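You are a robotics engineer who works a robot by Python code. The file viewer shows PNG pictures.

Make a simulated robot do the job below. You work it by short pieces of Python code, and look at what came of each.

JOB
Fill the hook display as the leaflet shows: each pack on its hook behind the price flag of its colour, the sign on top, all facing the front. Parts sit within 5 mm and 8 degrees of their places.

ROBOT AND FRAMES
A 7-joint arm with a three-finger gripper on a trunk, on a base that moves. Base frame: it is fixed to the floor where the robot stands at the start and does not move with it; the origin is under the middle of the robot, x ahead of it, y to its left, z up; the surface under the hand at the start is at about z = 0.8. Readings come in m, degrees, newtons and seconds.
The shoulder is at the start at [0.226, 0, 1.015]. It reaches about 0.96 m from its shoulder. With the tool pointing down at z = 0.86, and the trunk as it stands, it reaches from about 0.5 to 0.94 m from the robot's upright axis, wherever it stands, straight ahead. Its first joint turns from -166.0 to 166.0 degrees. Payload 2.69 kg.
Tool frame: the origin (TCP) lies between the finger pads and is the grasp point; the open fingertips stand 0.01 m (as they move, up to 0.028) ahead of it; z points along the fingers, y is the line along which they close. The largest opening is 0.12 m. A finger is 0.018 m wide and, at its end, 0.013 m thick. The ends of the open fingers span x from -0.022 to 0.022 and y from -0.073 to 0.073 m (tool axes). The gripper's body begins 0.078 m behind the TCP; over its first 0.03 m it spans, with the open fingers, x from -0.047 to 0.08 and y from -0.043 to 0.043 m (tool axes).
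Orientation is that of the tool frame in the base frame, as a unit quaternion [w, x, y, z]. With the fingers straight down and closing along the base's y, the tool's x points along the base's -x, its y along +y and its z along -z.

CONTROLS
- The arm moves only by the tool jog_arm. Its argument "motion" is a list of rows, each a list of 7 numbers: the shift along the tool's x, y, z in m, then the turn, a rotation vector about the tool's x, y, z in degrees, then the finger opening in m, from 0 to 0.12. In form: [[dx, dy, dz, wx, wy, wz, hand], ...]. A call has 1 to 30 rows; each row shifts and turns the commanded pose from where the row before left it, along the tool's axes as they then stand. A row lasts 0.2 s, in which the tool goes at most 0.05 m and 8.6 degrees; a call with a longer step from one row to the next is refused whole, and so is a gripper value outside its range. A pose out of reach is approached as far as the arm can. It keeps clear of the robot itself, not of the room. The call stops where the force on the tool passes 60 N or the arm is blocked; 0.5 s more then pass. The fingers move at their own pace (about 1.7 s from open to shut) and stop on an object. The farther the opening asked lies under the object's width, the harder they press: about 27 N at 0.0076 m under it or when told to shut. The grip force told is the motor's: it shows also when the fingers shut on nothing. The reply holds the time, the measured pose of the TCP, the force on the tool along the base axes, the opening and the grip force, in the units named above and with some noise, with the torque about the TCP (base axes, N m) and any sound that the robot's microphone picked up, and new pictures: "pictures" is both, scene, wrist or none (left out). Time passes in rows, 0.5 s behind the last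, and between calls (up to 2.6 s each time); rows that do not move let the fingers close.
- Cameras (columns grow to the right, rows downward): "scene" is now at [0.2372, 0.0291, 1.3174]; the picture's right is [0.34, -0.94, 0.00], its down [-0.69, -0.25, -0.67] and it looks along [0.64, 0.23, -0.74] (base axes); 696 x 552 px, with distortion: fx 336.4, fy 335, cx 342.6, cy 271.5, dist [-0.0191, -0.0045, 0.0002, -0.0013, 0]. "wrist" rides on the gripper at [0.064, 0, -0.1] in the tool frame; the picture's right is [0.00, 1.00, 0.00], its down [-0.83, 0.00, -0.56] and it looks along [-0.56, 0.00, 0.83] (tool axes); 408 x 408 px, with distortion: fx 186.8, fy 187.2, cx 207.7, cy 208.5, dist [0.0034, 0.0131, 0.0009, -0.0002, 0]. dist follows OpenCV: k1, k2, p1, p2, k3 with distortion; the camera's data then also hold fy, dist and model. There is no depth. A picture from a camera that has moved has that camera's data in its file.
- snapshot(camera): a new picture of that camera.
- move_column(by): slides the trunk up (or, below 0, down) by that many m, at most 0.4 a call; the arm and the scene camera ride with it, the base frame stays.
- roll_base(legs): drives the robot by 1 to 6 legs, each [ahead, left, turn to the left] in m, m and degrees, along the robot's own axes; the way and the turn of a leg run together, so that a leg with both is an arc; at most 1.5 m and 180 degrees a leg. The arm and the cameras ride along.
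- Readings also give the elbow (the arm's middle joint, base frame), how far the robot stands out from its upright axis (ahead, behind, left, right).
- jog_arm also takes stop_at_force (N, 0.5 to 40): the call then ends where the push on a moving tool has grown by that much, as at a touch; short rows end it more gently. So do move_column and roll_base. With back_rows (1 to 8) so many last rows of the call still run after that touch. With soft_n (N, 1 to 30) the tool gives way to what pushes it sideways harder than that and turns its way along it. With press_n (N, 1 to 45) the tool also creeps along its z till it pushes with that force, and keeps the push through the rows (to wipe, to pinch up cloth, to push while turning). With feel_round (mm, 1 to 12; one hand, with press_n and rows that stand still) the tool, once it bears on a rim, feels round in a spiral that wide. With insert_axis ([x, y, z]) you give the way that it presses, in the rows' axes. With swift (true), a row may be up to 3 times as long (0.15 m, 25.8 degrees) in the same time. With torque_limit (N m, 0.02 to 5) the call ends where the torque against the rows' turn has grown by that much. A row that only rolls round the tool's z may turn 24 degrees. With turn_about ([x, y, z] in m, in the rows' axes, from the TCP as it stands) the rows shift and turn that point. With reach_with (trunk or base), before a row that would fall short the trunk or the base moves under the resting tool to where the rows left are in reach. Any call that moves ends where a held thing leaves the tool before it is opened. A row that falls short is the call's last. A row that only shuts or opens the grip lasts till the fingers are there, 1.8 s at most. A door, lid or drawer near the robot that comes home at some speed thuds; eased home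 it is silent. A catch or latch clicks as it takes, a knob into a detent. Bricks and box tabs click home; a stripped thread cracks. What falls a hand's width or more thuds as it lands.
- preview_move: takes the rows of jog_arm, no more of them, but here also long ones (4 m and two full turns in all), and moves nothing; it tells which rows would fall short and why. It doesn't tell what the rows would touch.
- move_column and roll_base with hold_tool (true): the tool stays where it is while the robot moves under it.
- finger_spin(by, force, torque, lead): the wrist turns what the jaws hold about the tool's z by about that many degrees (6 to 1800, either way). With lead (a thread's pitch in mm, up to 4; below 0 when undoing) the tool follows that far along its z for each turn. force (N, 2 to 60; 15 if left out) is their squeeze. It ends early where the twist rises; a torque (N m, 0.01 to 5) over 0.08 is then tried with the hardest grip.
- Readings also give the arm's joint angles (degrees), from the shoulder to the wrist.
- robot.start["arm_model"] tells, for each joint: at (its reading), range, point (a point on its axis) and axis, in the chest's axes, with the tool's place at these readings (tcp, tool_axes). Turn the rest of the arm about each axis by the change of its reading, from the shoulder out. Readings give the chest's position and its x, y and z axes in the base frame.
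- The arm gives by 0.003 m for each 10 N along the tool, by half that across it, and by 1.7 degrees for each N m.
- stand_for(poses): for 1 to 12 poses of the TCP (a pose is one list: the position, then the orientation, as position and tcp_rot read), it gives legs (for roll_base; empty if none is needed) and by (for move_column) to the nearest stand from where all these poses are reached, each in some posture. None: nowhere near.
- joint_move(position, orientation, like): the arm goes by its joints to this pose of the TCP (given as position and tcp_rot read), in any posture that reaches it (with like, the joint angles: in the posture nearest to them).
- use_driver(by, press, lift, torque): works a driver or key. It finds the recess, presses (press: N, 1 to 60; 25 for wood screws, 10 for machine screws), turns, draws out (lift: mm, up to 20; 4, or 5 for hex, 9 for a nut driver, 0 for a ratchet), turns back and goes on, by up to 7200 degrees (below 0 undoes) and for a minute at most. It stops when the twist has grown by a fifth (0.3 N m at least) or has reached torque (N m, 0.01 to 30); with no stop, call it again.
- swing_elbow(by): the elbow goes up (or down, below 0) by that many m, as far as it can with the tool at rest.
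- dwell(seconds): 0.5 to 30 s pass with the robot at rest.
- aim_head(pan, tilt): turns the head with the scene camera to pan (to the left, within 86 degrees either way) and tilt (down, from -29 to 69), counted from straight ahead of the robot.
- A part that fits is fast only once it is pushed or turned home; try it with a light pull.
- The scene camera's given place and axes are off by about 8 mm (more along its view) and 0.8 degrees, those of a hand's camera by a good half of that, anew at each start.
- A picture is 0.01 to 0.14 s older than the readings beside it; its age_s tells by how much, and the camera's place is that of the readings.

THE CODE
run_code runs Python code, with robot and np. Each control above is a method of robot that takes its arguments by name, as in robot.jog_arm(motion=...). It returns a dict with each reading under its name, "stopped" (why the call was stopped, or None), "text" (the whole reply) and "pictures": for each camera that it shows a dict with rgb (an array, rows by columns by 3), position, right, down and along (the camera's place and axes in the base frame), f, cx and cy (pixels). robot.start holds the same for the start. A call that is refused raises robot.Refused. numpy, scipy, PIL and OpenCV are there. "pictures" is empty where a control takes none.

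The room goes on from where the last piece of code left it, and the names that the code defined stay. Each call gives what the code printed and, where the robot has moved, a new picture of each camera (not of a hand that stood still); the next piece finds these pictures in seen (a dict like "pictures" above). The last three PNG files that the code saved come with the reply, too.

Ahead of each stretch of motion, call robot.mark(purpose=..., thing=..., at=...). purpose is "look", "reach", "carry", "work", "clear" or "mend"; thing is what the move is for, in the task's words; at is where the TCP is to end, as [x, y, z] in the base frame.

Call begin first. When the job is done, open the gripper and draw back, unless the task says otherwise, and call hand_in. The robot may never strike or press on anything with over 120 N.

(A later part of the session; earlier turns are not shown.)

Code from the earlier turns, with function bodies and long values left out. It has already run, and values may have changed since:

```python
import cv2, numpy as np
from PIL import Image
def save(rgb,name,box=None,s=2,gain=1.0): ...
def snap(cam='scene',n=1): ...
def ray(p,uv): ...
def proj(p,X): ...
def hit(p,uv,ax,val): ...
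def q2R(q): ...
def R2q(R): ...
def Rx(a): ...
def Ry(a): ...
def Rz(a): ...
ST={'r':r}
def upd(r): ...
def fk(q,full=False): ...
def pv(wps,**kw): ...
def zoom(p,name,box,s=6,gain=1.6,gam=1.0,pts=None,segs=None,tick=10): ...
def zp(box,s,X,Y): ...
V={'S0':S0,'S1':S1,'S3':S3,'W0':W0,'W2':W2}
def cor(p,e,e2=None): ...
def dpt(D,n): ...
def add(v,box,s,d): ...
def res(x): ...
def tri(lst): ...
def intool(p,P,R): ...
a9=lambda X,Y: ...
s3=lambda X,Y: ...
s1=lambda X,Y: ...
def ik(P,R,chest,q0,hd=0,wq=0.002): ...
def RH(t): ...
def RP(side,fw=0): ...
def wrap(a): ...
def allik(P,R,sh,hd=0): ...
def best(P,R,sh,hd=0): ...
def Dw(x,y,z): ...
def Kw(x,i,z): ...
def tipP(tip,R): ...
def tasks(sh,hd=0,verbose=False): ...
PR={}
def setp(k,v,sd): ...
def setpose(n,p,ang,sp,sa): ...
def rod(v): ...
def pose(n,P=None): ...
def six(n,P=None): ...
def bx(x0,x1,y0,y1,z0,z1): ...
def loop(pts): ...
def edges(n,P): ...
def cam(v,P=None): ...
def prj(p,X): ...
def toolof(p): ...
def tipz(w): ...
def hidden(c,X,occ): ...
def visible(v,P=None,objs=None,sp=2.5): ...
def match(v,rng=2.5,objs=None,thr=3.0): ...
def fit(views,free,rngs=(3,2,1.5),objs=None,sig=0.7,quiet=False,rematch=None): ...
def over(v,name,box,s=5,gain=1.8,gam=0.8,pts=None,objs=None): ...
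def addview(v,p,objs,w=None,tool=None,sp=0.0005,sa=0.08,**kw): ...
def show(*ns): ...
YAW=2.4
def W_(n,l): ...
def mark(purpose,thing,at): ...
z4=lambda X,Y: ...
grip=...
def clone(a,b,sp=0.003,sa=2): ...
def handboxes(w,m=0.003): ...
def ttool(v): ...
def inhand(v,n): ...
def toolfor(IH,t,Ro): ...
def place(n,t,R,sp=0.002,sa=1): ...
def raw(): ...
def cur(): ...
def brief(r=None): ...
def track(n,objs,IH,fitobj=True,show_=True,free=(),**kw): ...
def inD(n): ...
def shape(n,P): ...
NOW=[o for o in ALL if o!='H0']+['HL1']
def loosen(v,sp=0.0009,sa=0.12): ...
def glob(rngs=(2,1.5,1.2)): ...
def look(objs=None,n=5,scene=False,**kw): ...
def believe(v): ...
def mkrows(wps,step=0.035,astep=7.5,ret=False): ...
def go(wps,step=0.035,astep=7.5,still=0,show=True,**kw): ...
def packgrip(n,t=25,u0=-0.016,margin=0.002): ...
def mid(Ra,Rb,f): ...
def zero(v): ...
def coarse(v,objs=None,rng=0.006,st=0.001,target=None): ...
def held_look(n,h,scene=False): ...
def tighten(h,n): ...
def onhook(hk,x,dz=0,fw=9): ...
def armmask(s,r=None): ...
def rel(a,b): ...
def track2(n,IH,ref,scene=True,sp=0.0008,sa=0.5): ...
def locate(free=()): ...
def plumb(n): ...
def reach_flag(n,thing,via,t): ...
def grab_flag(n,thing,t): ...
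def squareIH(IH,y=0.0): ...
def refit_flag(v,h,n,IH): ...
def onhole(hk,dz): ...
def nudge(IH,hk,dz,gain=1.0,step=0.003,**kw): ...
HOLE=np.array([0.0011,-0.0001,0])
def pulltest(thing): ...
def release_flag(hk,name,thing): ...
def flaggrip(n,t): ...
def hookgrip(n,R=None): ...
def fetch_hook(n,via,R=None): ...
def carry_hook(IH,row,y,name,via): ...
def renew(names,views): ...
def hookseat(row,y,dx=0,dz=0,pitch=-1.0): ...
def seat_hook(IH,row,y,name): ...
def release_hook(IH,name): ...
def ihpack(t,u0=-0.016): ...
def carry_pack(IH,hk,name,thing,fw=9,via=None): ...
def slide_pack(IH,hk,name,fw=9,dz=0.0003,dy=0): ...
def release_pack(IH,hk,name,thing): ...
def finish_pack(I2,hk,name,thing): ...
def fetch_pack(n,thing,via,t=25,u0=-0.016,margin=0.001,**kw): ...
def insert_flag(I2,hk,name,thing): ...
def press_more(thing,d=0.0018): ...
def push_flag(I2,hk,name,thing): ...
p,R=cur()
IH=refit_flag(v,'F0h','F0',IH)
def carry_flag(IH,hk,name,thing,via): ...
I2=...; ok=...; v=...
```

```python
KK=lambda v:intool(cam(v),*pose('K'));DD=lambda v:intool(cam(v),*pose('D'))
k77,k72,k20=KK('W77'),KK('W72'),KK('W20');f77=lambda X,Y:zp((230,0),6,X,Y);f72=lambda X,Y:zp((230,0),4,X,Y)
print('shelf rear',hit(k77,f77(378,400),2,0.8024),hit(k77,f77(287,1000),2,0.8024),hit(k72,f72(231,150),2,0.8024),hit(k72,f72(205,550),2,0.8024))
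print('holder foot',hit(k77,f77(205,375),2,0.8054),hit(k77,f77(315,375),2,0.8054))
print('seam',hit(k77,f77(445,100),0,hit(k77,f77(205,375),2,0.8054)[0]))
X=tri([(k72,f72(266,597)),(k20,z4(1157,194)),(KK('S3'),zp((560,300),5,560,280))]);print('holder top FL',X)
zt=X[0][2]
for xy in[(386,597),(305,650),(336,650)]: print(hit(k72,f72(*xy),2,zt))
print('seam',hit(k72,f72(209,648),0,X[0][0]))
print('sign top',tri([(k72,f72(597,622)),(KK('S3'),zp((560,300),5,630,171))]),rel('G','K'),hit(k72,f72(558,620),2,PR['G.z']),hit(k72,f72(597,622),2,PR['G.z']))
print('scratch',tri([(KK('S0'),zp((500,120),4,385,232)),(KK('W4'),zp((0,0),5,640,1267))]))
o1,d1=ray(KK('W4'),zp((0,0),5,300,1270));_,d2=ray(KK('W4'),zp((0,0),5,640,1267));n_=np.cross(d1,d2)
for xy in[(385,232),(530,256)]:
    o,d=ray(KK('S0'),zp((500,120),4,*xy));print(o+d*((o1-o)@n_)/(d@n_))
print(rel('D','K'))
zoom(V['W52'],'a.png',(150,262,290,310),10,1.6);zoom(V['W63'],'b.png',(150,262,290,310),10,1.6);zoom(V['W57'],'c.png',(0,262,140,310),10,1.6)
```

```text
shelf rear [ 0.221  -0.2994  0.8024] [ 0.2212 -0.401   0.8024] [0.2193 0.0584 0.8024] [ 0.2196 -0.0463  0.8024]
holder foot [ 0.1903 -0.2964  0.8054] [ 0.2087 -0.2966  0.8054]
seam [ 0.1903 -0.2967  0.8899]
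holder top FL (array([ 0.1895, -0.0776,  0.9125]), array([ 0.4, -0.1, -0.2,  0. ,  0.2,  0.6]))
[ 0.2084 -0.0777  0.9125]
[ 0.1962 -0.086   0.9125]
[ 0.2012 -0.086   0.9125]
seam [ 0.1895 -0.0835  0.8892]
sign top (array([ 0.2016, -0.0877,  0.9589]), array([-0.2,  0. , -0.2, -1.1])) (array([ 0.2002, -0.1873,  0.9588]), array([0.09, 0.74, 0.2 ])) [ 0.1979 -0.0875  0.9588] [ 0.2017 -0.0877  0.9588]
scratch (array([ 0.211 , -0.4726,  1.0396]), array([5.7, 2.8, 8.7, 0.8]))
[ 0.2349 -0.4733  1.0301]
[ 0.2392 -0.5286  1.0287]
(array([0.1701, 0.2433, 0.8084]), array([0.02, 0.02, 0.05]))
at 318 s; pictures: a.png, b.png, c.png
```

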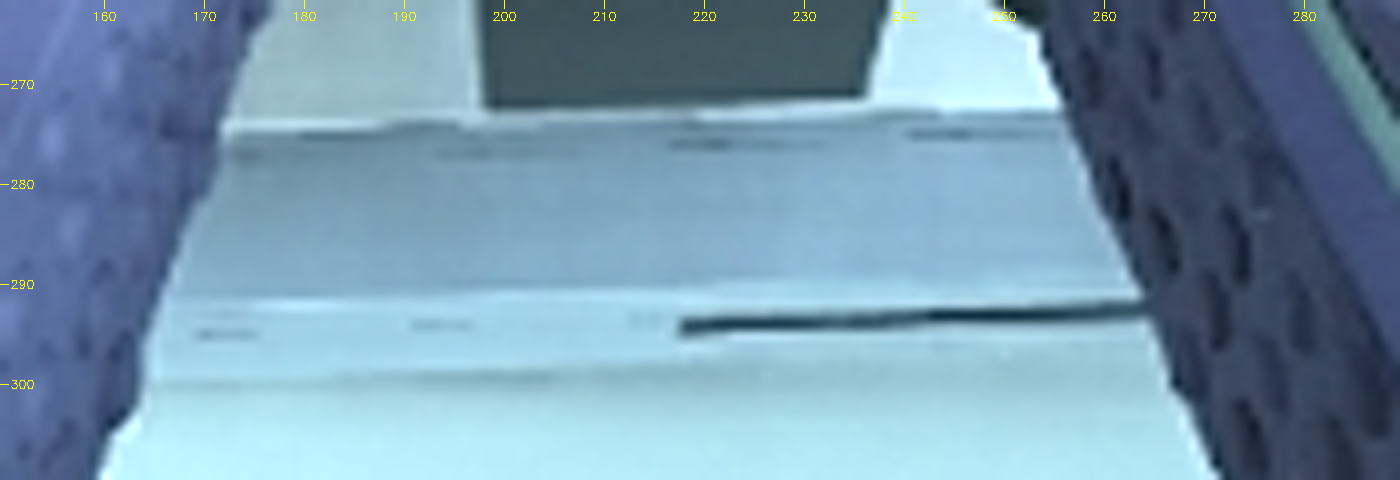

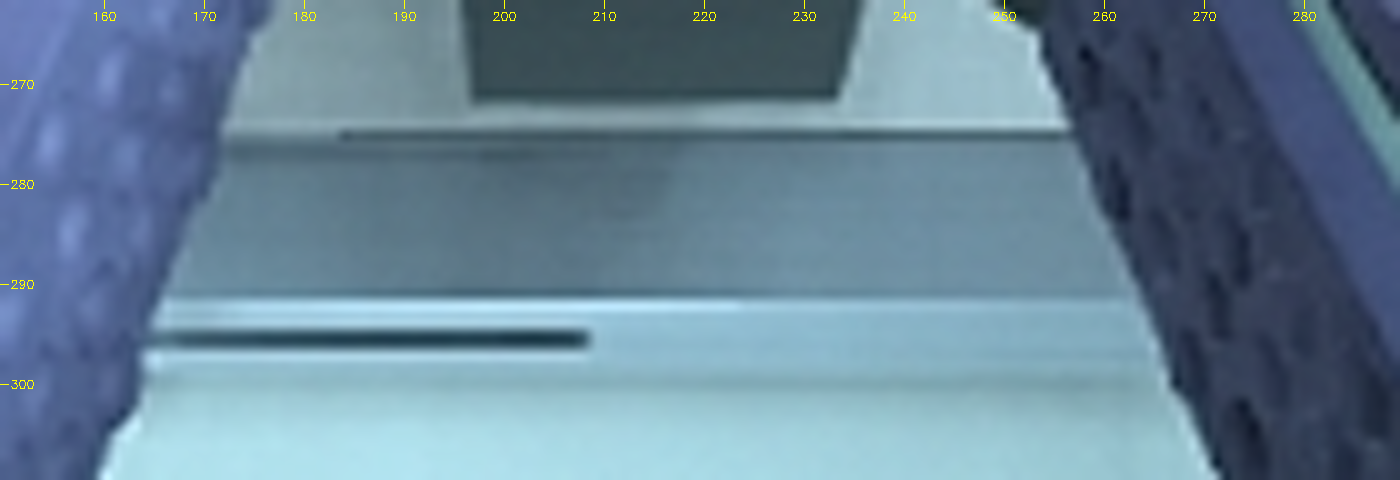

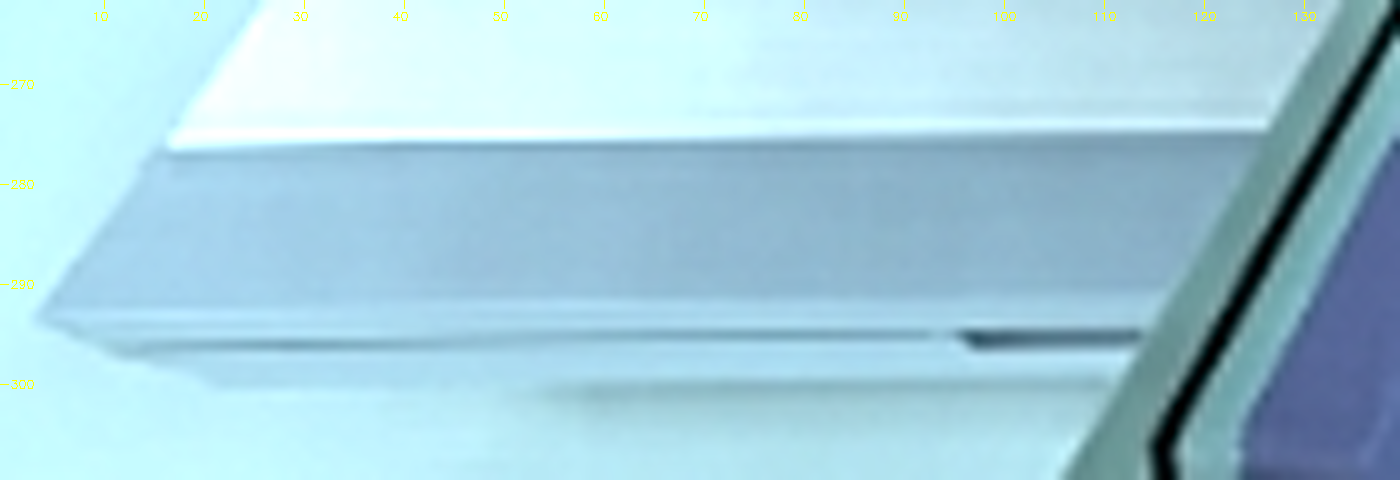

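```python
def wallview(v,x,y0,y1,z0,z1,res=0.0005):
    c=cam(v);ys=np.arange(y1,y0,-res);zs=np.arange(z1,z0,-res);Y,Z=np.meshgrid(ys,zs)
    t,R=pose('K');X=np.stack([np.full_like(Y,x),Y,Z],-1)@R.T+t;uv=prj(c,X).astype(np.float32)
    return cv2.remap(c['rgb'].astype(np.float32).mean(2),uv[...,0],uv[...,1],cv2.INTER_CUBIC)
hp=lambda a:cv2.GaussianBlur(a,(0,0),2)-cv2.GaussianBlur(a,(0,0),12)
for x in np.arange(0.21,0.245,0.003):
    I=[hp(wallview(v,x,0.41,0.51,1.22,1.33)) for v in('S1','S3','S4','S67')]
    print(round(x,3),[round(float(np.corrcoef(I[1].ravel(),I[i].ravel())[0,1]),2) for i in(0,2,3)])
a=np.hstack([wallview(v,0.225,0.41,0.51,1.2,1.45) for v in('S1','S3','S4','S67')]);Image.fromarray(np.clip(a*1.8,0,255).astype(np.uint8)).save('a.png')
a=np.vstack([np.hstack([hp(wallview(v,x,-0.58,-0.40,1.0,1.07)) for x in(0.22,0.235)]) for v in('S0','W4','S67','S61')]);Image.fromarray(np.clip(a*15+128,0,255).astype(np.uint8)).save('b.png')
zoom(V['W32'],'c.png',(260,40,400,130),9,2.0)
d52,d63,d57=DD('W52'),DD('W63'),DD('W57')
print(hit(d52,(220,290.3),0,0),hit(d63,(210,291.3),0,0),hit(d57,(100,291.5),0,0),hit(d63,(210,275),0,0),hit(d52,(220,276),0,0))
z=hit(d63,(210,291.3),0,0)[2]
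print(hit(d52,(217.5,293.3),2,z),hit(d52,(217.5,295.3),2,z),hit(d63,(208.5,294.5),2,z),hit(d63,(208.5,296.5),2,z),hit(d63,(208.5,299.8),2,z),hit(d57,(3,293.5),2,z),hit(d57,(22,300.7),2,z))
```

```text
0.21 [-0.03, -0.04, -0.04]
0.213 [-0.08, -0.04, -0.03]
0.216 [-0.06, 0.05, 0.02]
0.219 [0.26, 0.35, 0.29]
0.222 [0.28, 0.18, 0.27]
0.225 [0.02, -0.07, -0.07]
0.228 [0.22, 0.17, 0.03]
0.231 [0.05, 0.2, 0.25]
0.234 [-0.2, -0.05, 0.05]
0.237 [-0.17, -0.17, -0.12]
0.24 [-0.04, -0.15, -0.17]
0.243 [0.04, -0.07, -0.11]
[ 0.     -0.0994  0.3781] [0.     0.1021 0.3777] [ 0.     -0.0936  0.3776] [0.     0.1023 0.3641] [ 0.     -0.0984  0.3664]
[ 0.0085 -0.101   0.3777] [ 0.0138 -0.1007  0.3777] [0.0085 0.1009 0.3777] [0.0141 0.101  0.3777] [0.0241 0.101  0.3777] [-0.0008 -0.1689  0.3777] [ 0.02   -0.1698  0.3777]
at 318 s; pictures: a.png, b.png, c.png
```

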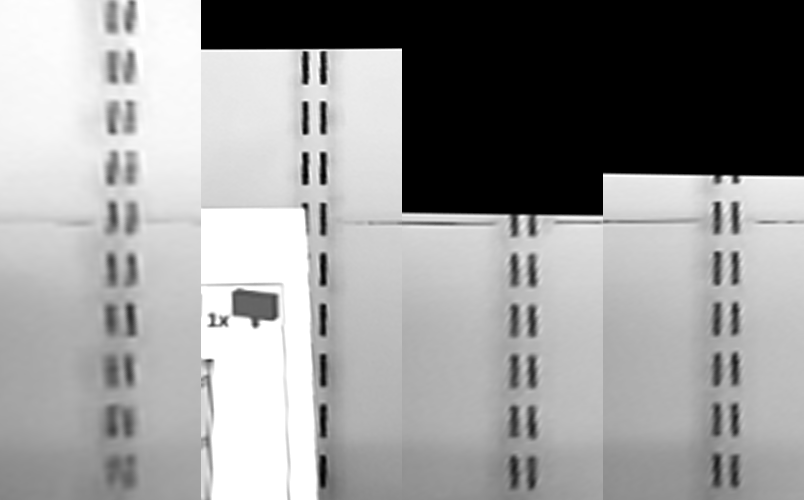

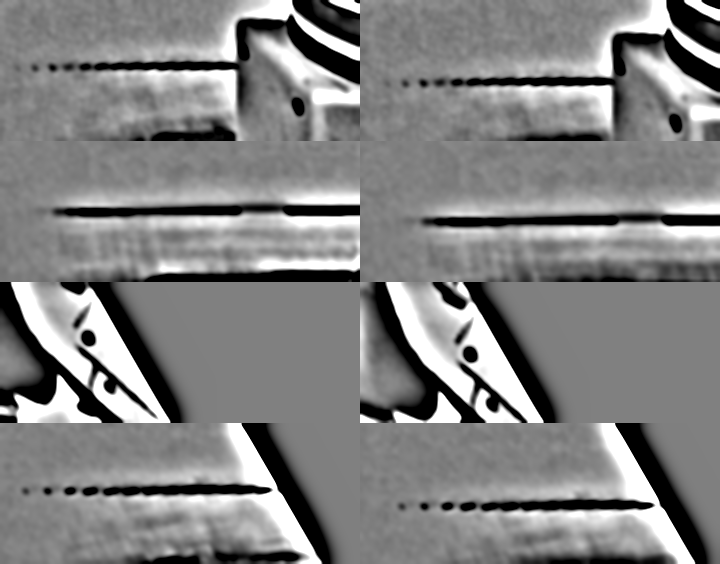

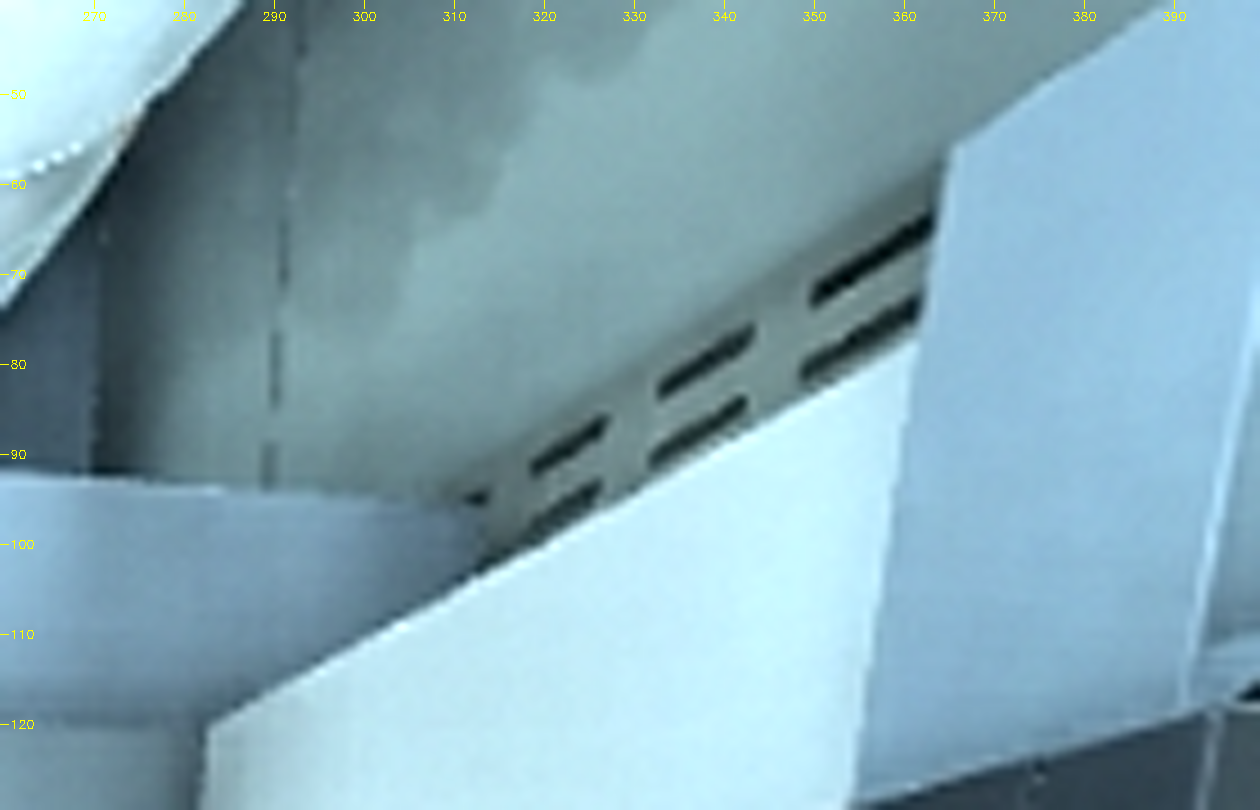

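```python
for k,v_ in [('zt',.3777),('ch',.0136),('bt',.0205),('gh',.07),('gt',.0039),('gw',.1996),('s0',.0078),('s1',.0128),('sy',.101)]: setp(k,v_,.0005)
_shape4=shape
def shape(n,P):
    B,E,O=_shape4(n,P)
    if n[0]=='D':
        z=P['zt']+0.00005;E=loop([(P['s0'],-P['sy'],z),(P['s1'],-P['sy'],z),(P['s1'],P['sy'],z),(P['s0'],P['sy'],z)])
    if n[0]=='K':
        B=B+[bx(0.1898,0.2086,-0.2968,-0.0776,0.8054,0.9125)];O=[O[0]]+O[2:]
    return B,E,O
SS,AL=31,14
def signgrip():
    R=RP(SS,AL);tip=W_('G',[0,0.003,-0.008]);return tip-0.0262*R[:,2],R
G,Rg=signgrip();p,R=cur();mark('reach','sign',G)
wps=[(p+[0,-0.005,0.028],R,0.022,0.014),(p+[-0.045,-0.05,0.032],RP(24,2),0.022),([0.565,0.33,1.165],RP(28,6),0.015),(G+[-0.04,0.015,0.055],Rg,0.015),(G+[-0.018,0,0.034],Rg,0.015,0.011)]
if 'every row' in pv(wps)['text']:
    go(wps);v=locate(['G']);print(cur()[0]-G)
    over(v,'a.png',(60,0,408,340),4,1.5)
```

```text
every row is in reach
stop: None | t 323.8 p [0.7363, 0.0748, 1.0045] F [0.0, -0.5, 0.7] M [0.0, 0.02, 0.04] w 0.0151 0.0 q [61.2, 84.7, -57.1, 80.8, -74.4, 99.4, -71.0] el [0.3799, -0.0975, 1.0212] chest z 1.0352
view 96 tool [0.7369 0.0749 1.0042]
vW96 [-0.0002  0.001  -0.0005] [-0.02 -0.11 -0.14] sd [0.27 0.47 0.35 0.06 0.06 0.05]
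G [0.7621 0.0848 0.959 ] [-0.02  0.71  2.53] sd [0.35 0.56 0.88 0.2  0.75 0.12]
[-0.0205 -0.0015  0.0321]
at 324 s; pictures: scene, wrist, a.png
```

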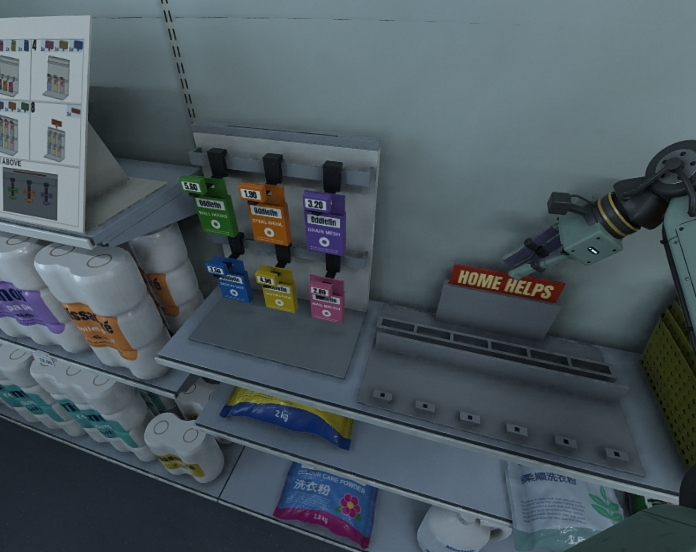

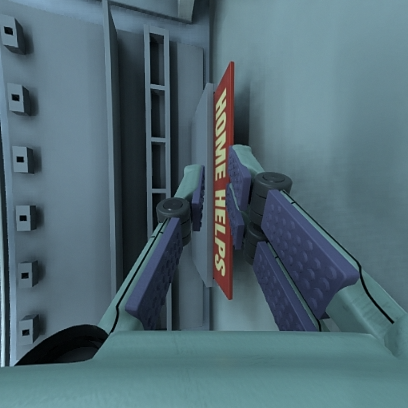

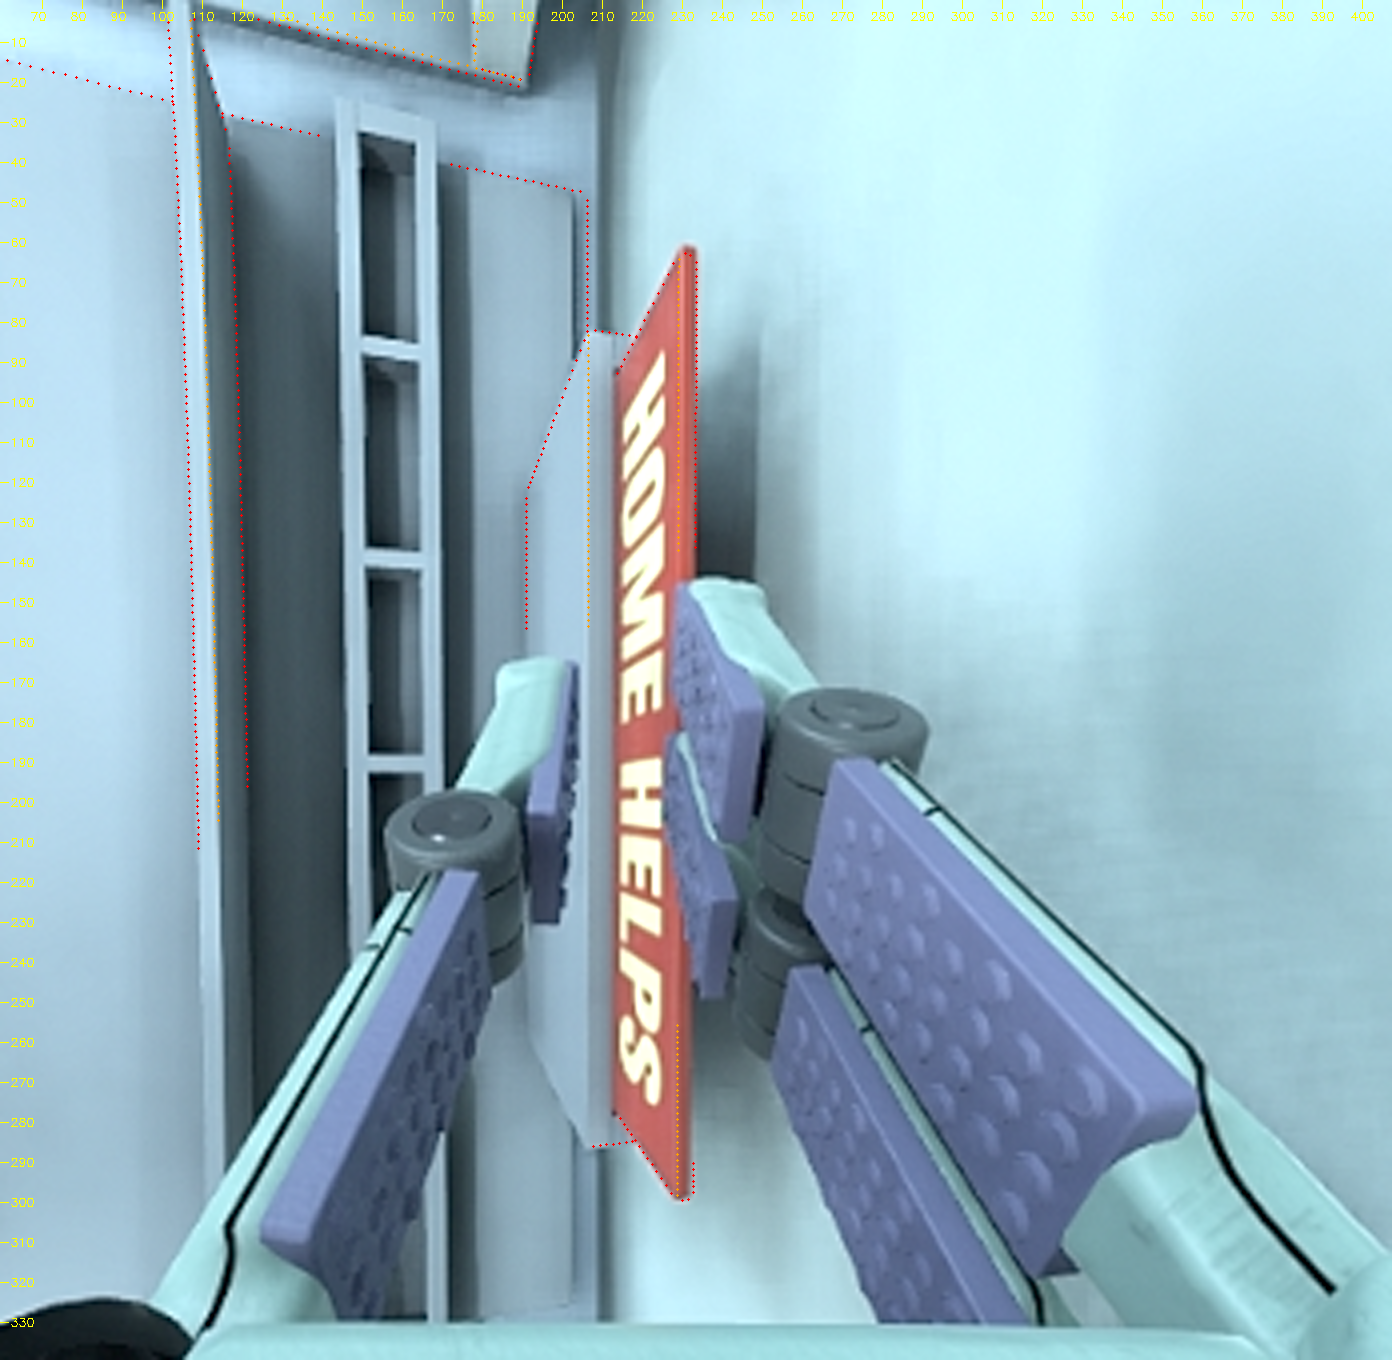

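```python
import inspect
G,Rg=signgrip()
print(G, np.round(Rg,3), cur()[0]-G)
print(NOW)
```

```text
[0.757  0.0741 0.9728] [[-0.16   0.969  0.186]
 [ 0.851  0.041  0.523]
 [ 0.5    0.242 -0.832]] [-0.0207 -0.0002  0.0319]
['D', 'K', 'G', 'HL1n', 'HL2n', 'HL3n', 'PL3n', 'PL2n', 'PL1n', 'FL3n', 'FL2n', 'FL1n', 'HU3', 'HU2', 'HU1', 'PU3', 'PU2', 'PU1', 'FU3', 'FU2', 'FU1']
at 324 s; pictures: none, as the robot has not moved
```

```python
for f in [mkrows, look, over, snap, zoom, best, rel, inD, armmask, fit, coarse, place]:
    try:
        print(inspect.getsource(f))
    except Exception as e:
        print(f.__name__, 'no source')
from PIL import Image
r=robot.snapshot(camera='wrist'); Image.fromarray(r['pictures']['wrist']['rgb']).resize((1020,1020),Image.LANCZOS).save('a.png')
r=robot.snapshot(camera='scene'); Image.fromarray(r['pictures']['scene']['rgb']).resize((1392,1104),Image.LANCZOS).save('b.png')
```

```text
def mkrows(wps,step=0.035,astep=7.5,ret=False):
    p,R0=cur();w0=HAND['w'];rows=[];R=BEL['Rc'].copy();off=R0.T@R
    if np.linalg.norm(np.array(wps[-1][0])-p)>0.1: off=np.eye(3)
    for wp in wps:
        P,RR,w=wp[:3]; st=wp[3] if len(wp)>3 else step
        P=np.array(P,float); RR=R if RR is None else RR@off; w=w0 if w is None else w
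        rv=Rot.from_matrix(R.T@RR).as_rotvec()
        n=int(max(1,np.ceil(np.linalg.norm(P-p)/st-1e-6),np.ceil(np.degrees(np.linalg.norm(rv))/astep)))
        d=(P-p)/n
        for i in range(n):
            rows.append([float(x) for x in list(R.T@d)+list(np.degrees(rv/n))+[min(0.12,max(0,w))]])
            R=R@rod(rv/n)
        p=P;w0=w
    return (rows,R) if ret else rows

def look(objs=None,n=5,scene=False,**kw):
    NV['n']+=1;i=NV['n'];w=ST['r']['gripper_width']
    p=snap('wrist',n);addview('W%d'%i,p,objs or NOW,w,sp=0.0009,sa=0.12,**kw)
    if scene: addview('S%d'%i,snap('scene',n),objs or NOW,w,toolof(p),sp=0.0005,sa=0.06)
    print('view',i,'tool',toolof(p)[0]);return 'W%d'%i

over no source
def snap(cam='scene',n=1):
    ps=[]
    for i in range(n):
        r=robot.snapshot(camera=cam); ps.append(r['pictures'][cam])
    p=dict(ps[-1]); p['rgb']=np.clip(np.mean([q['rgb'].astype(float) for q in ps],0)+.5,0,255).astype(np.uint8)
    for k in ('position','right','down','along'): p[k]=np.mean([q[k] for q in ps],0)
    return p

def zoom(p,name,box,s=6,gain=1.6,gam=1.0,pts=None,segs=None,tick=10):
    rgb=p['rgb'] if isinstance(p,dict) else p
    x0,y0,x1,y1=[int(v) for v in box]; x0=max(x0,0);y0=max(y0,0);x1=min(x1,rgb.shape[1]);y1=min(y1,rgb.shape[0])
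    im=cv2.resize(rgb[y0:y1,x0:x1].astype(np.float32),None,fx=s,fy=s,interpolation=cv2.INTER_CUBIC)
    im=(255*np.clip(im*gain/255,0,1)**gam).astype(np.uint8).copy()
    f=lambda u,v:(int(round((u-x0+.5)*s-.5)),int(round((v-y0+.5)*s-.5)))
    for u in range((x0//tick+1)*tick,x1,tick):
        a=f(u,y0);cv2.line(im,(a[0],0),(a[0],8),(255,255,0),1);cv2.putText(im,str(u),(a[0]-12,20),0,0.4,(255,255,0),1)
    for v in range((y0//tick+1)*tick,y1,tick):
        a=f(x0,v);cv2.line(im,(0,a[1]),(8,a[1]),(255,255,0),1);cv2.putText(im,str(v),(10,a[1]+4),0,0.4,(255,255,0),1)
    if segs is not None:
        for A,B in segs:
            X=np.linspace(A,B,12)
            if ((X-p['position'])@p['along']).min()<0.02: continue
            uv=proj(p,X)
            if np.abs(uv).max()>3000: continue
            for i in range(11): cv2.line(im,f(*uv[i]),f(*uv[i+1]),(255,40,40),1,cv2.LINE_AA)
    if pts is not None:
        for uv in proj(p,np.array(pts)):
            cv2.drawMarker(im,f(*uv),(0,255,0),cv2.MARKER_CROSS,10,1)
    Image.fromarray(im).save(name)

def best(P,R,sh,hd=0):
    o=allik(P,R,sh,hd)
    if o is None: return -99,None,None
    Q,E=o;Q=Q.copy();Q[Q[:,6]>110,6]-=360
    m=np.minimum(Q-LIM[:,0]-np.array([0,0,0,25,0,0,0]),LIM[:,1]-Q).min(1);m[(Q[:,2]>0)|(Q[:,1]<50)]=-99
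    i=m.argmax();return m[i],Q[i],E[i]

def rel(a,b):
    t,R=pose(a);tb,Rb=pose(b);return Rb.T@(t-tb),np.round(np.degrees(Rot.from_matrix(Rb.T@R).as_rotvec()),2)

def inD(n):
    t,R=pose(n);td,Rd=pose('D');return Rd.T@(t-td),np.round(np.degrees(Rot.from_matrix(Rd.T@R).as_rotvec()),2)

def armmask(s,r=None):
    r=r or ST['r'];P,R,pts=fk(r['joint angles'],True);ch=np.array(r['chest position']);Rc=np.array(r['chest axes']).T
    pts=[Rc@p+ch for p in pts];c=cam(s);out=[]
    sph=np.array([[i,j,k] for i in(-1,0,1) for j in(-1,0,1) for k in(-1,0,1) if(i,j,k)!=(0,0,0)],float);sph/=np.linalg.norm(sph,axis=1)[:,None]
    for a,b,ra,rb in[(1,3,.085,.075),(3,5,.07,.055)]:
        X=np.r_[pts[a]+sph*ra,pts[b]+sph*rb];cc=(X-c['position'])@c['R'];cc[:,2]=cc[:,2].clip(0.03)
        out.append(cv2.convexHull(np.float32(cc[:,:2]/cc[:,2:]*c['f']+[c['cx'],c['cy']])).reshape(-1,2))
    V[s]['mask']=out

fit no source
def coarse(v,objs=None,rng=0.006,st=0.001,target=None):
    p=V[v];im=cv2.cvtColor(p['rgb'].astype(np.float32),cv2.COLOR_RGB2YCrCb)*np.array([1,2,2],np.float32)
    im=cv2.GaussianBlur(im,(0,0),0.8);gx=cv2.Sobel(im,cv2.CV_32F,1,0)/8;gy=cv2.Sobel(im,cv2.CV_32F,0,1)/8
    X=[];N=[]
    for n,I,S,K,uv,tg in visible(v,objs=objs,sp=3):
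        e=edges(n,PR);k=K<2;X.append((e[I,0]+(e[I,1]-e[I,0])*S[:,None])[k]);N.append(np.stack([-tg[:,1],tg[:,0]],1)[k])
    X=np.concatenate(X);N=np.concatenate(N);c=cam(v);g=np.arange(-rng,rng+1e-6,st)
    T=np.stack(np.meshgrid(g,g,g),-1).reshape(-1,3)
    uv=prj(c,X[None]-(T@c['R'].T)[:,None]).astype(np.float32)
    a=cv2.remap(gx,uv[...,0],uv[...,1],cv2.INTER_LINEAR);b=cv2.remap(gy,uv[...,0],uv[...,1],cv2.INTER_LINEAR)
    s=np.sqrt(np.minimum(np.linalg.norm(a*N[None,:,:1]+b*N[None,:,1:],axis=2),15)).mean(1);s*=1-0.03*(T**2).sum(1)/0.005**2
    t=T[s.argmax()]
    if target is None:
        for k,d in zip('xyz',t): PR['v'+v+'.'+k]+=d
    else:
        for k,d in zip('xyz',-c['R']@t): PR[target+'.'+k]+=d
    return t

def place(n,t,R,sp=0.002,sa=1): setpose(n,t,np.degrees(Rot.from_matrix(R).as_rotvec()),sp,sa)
at 324 s; pictures: a.png, b.png
```

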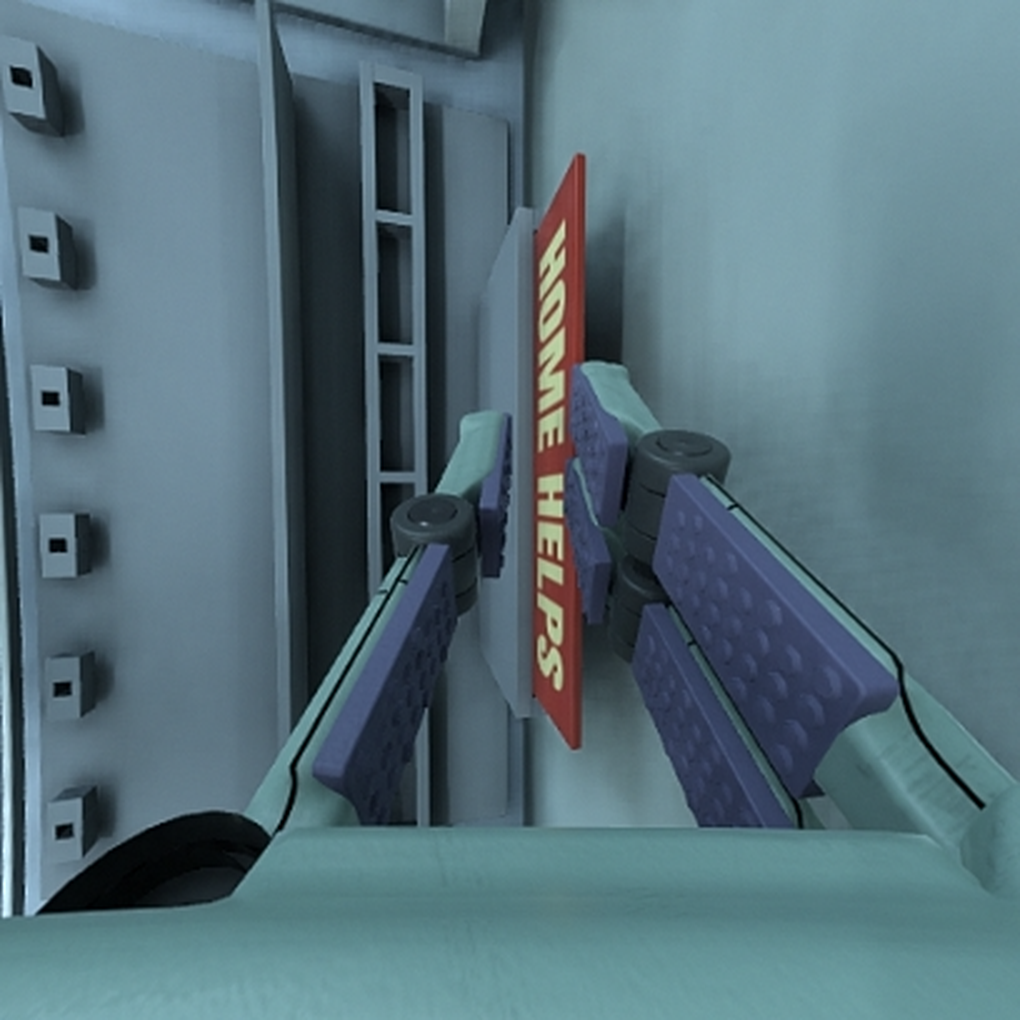

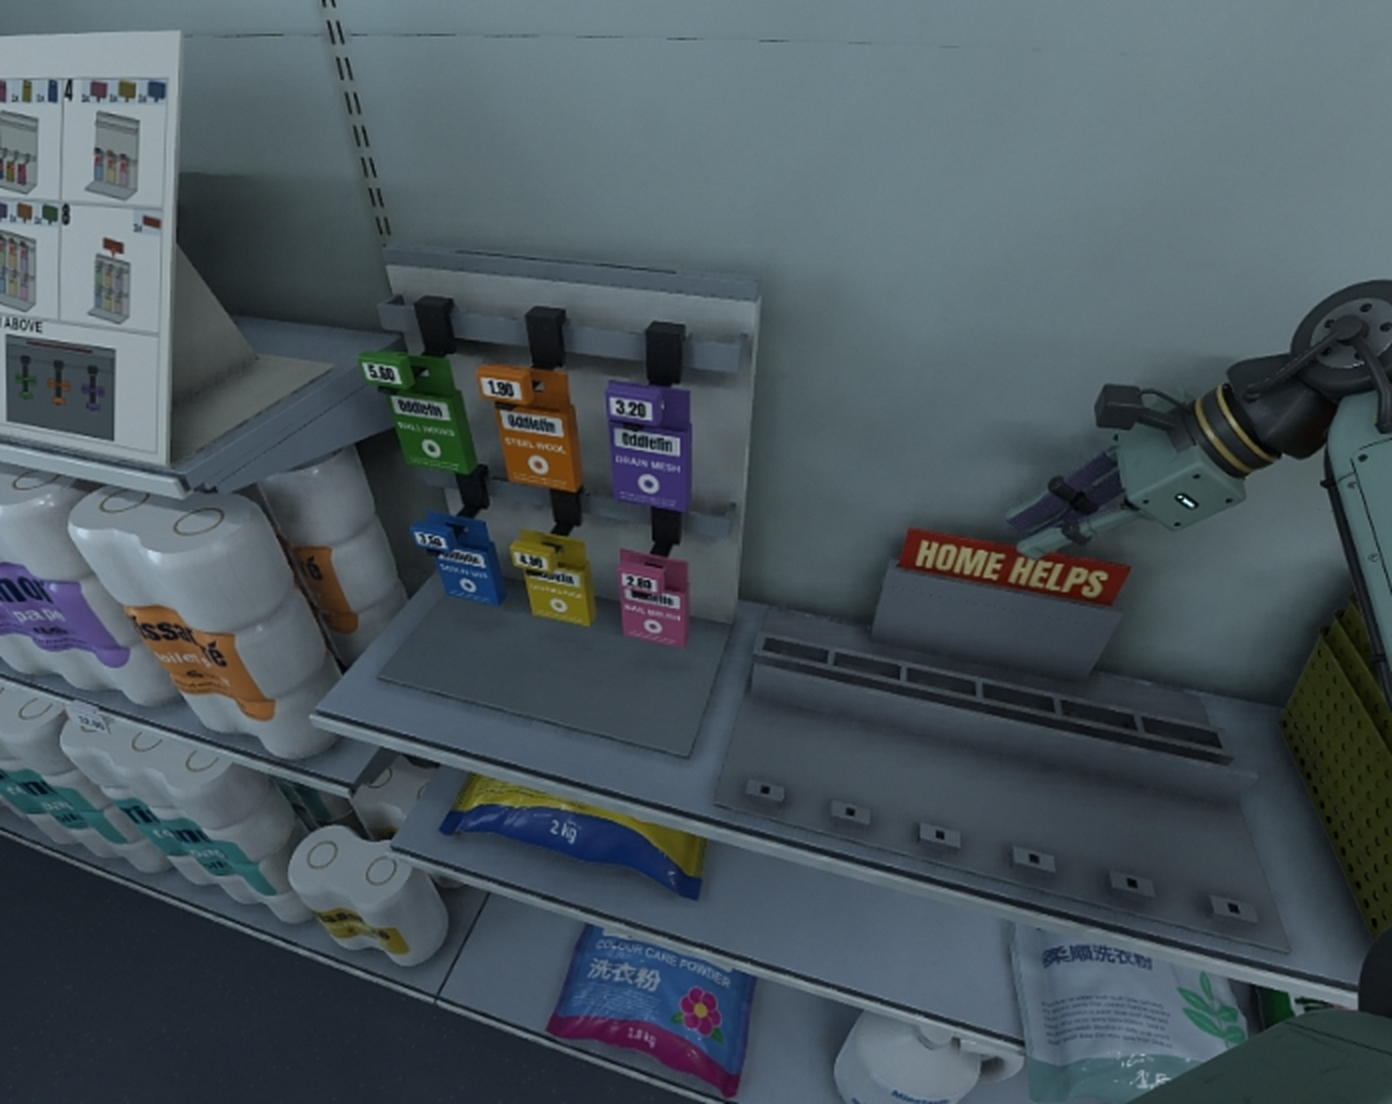

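```python
G,Rg=signgrip()
mark('reach','sign',G)
r=go([(G+[-0.003,0,0.024],Rg,0.015,0.006),(G,Rg,0.015,0.005)],still=2,stop_at_force=5)
v=locate()
print(cur()[0]-signgrip()[0])
over(v,'a.png',(100,40,330,330),4,1.2)
```

```text
stop: None | t 326.1 p [0.7561, 0.0746, 0.971] F [-0.1, 0.4, 0.1] M [-0.02, -0.01, 0.02] w 0.0151 0.1 q [59.8, 82.5, -59.3, 78.7, -77.0, 96.8, -73.9] el [0.3908, -0.0907, 1.0065] chest z 1.0352
['mean force: [-0.2, 0.1, -0.26]']
view 97 tool [0.7563 0.0761 0.9702]
vW97 [-0.0003  0.0012 -0.0011] [-0.13  0.06 -0.18] sd [0.18 0.37 0.29 0.06 0.07 0.03]
[-0.0012  0.0006 -0.0015]
at 326 s; pictures: scene, wrist, a.png
```

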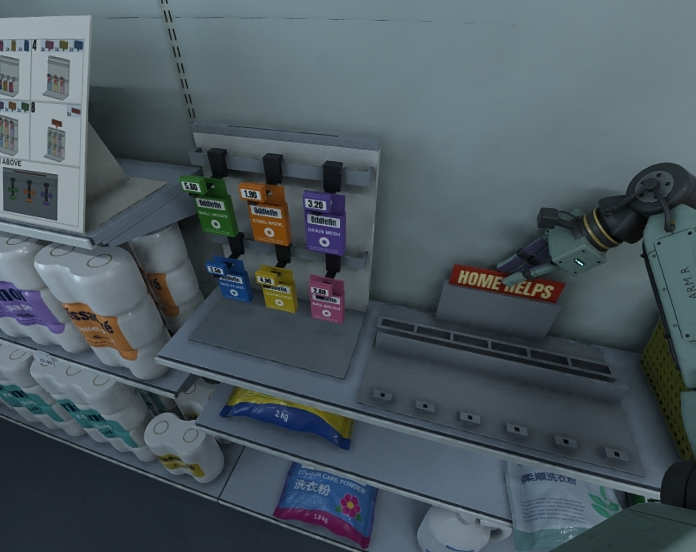

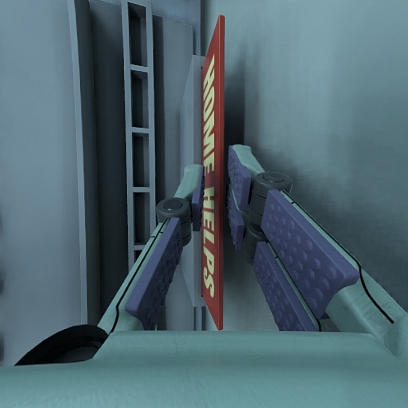

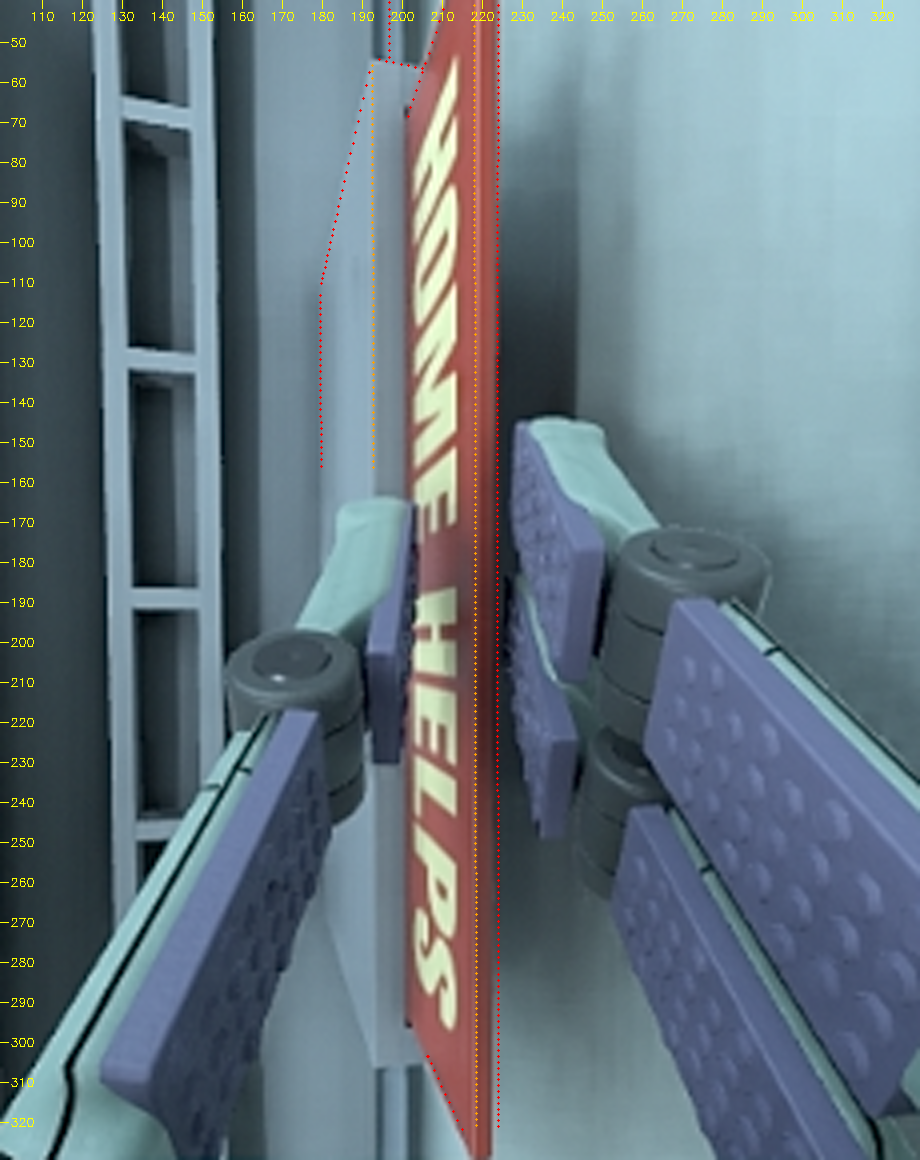

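```python
grip(0.0,2)
p,R=cur()
v=look(NOW)
over(v,'a.png',(100,0,330,340),3,1.2)
```

```text
stop: None | t 327.3 p [0.756, 0.0742, 0.9709] F [-2.9, 0.7, -1.1] M [0.04, 0.36, -0.15] w 0.0063 26.6 q [59.7, 82.6, -59.3, 78.4, -76.8, 97.1, -73.4] el [0.3899, -0.0865, 1.0064] chest z 1.0352
['mean force: [-1.23, 0.06, -0.39]']
view 98 tool [0.7555 0.0754 0.9704]
at 327 s; pictures: scene, wrist, a.png
```

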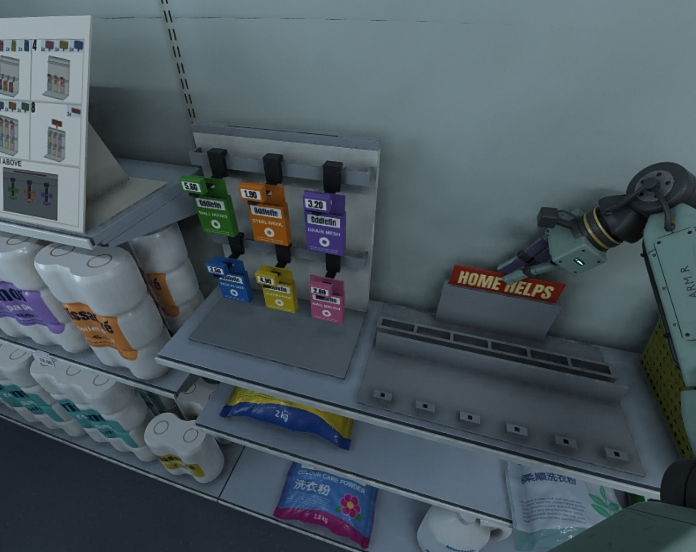

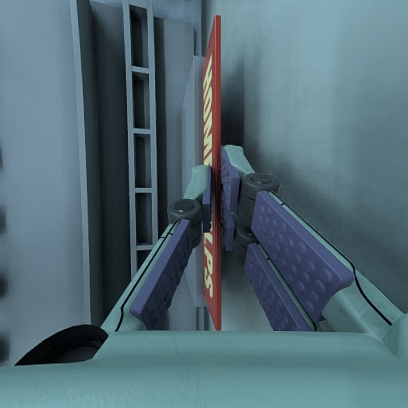

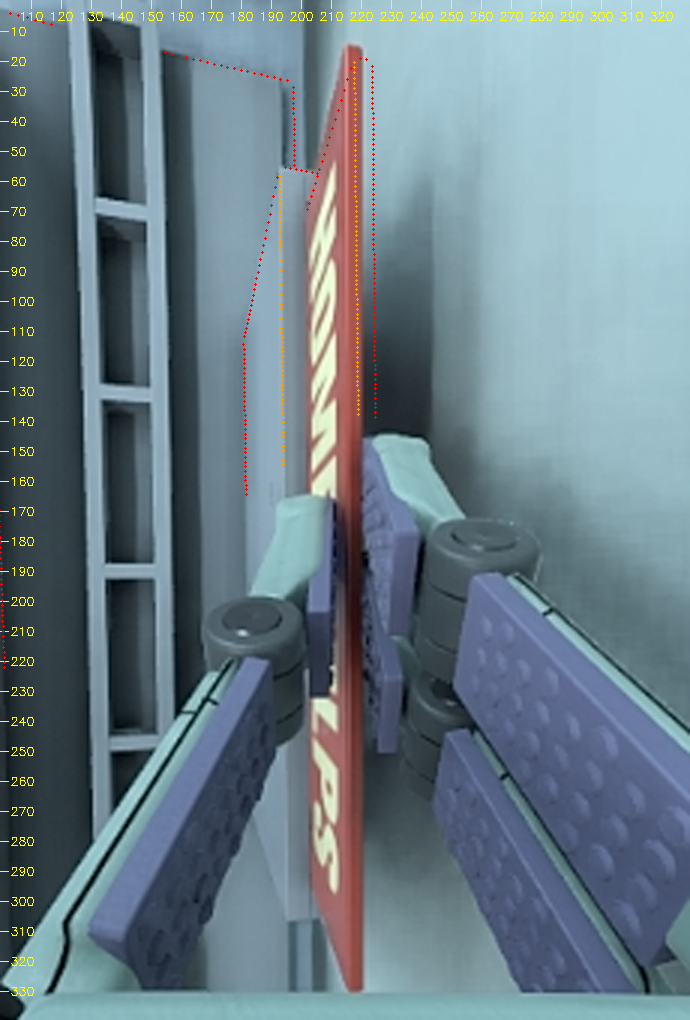

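```python
p,R=cur()
ex=Rz(YAW)@np.array([1,0,0.])
dest=W_('D',[0.0105,0,0.3777-0.013+0.07])+[0,-0.011,0.013]
mark('carry','sign',dest)
w=[(p+[0,0,a]-ex*b,None,0.0,0.005) for a,b in[(0.012,0.0025),(0.017,0.0055),(0.021,0.0115),(0.036,0.017)]]
r=go(w,still=2,stop_at_force=16)
if 'G' in NOW: NOW.remove('G')
v=locate()
over(v,'a.png',(100,0,330,340),3,1.2)
```

```text
stop: None | t 330.1 p [0.7393, 0.0759, 1.0077] F [0.9, 3.4, -5.2] M [-0.2, 0.21, -0.09] w 0.0044 24.7 q [60.6, 85.4, -57.3, 79.9, -74.4, 99.2, -71.1] el [0.3812, -0.0946, 1.0245] chest z 1.0351
['mean force: [0.65, 2.5, -5.41]']
view 99 tool [0.7406 0.0758 1.0076]
vW99 [0.0013 0.0012 0.0006] [-0.    0.07 -0.35] sd [0.34 0.66 0.44 0.08 0.08 0.07]
at 330 s; pictures: scene, wrist, a.png
```

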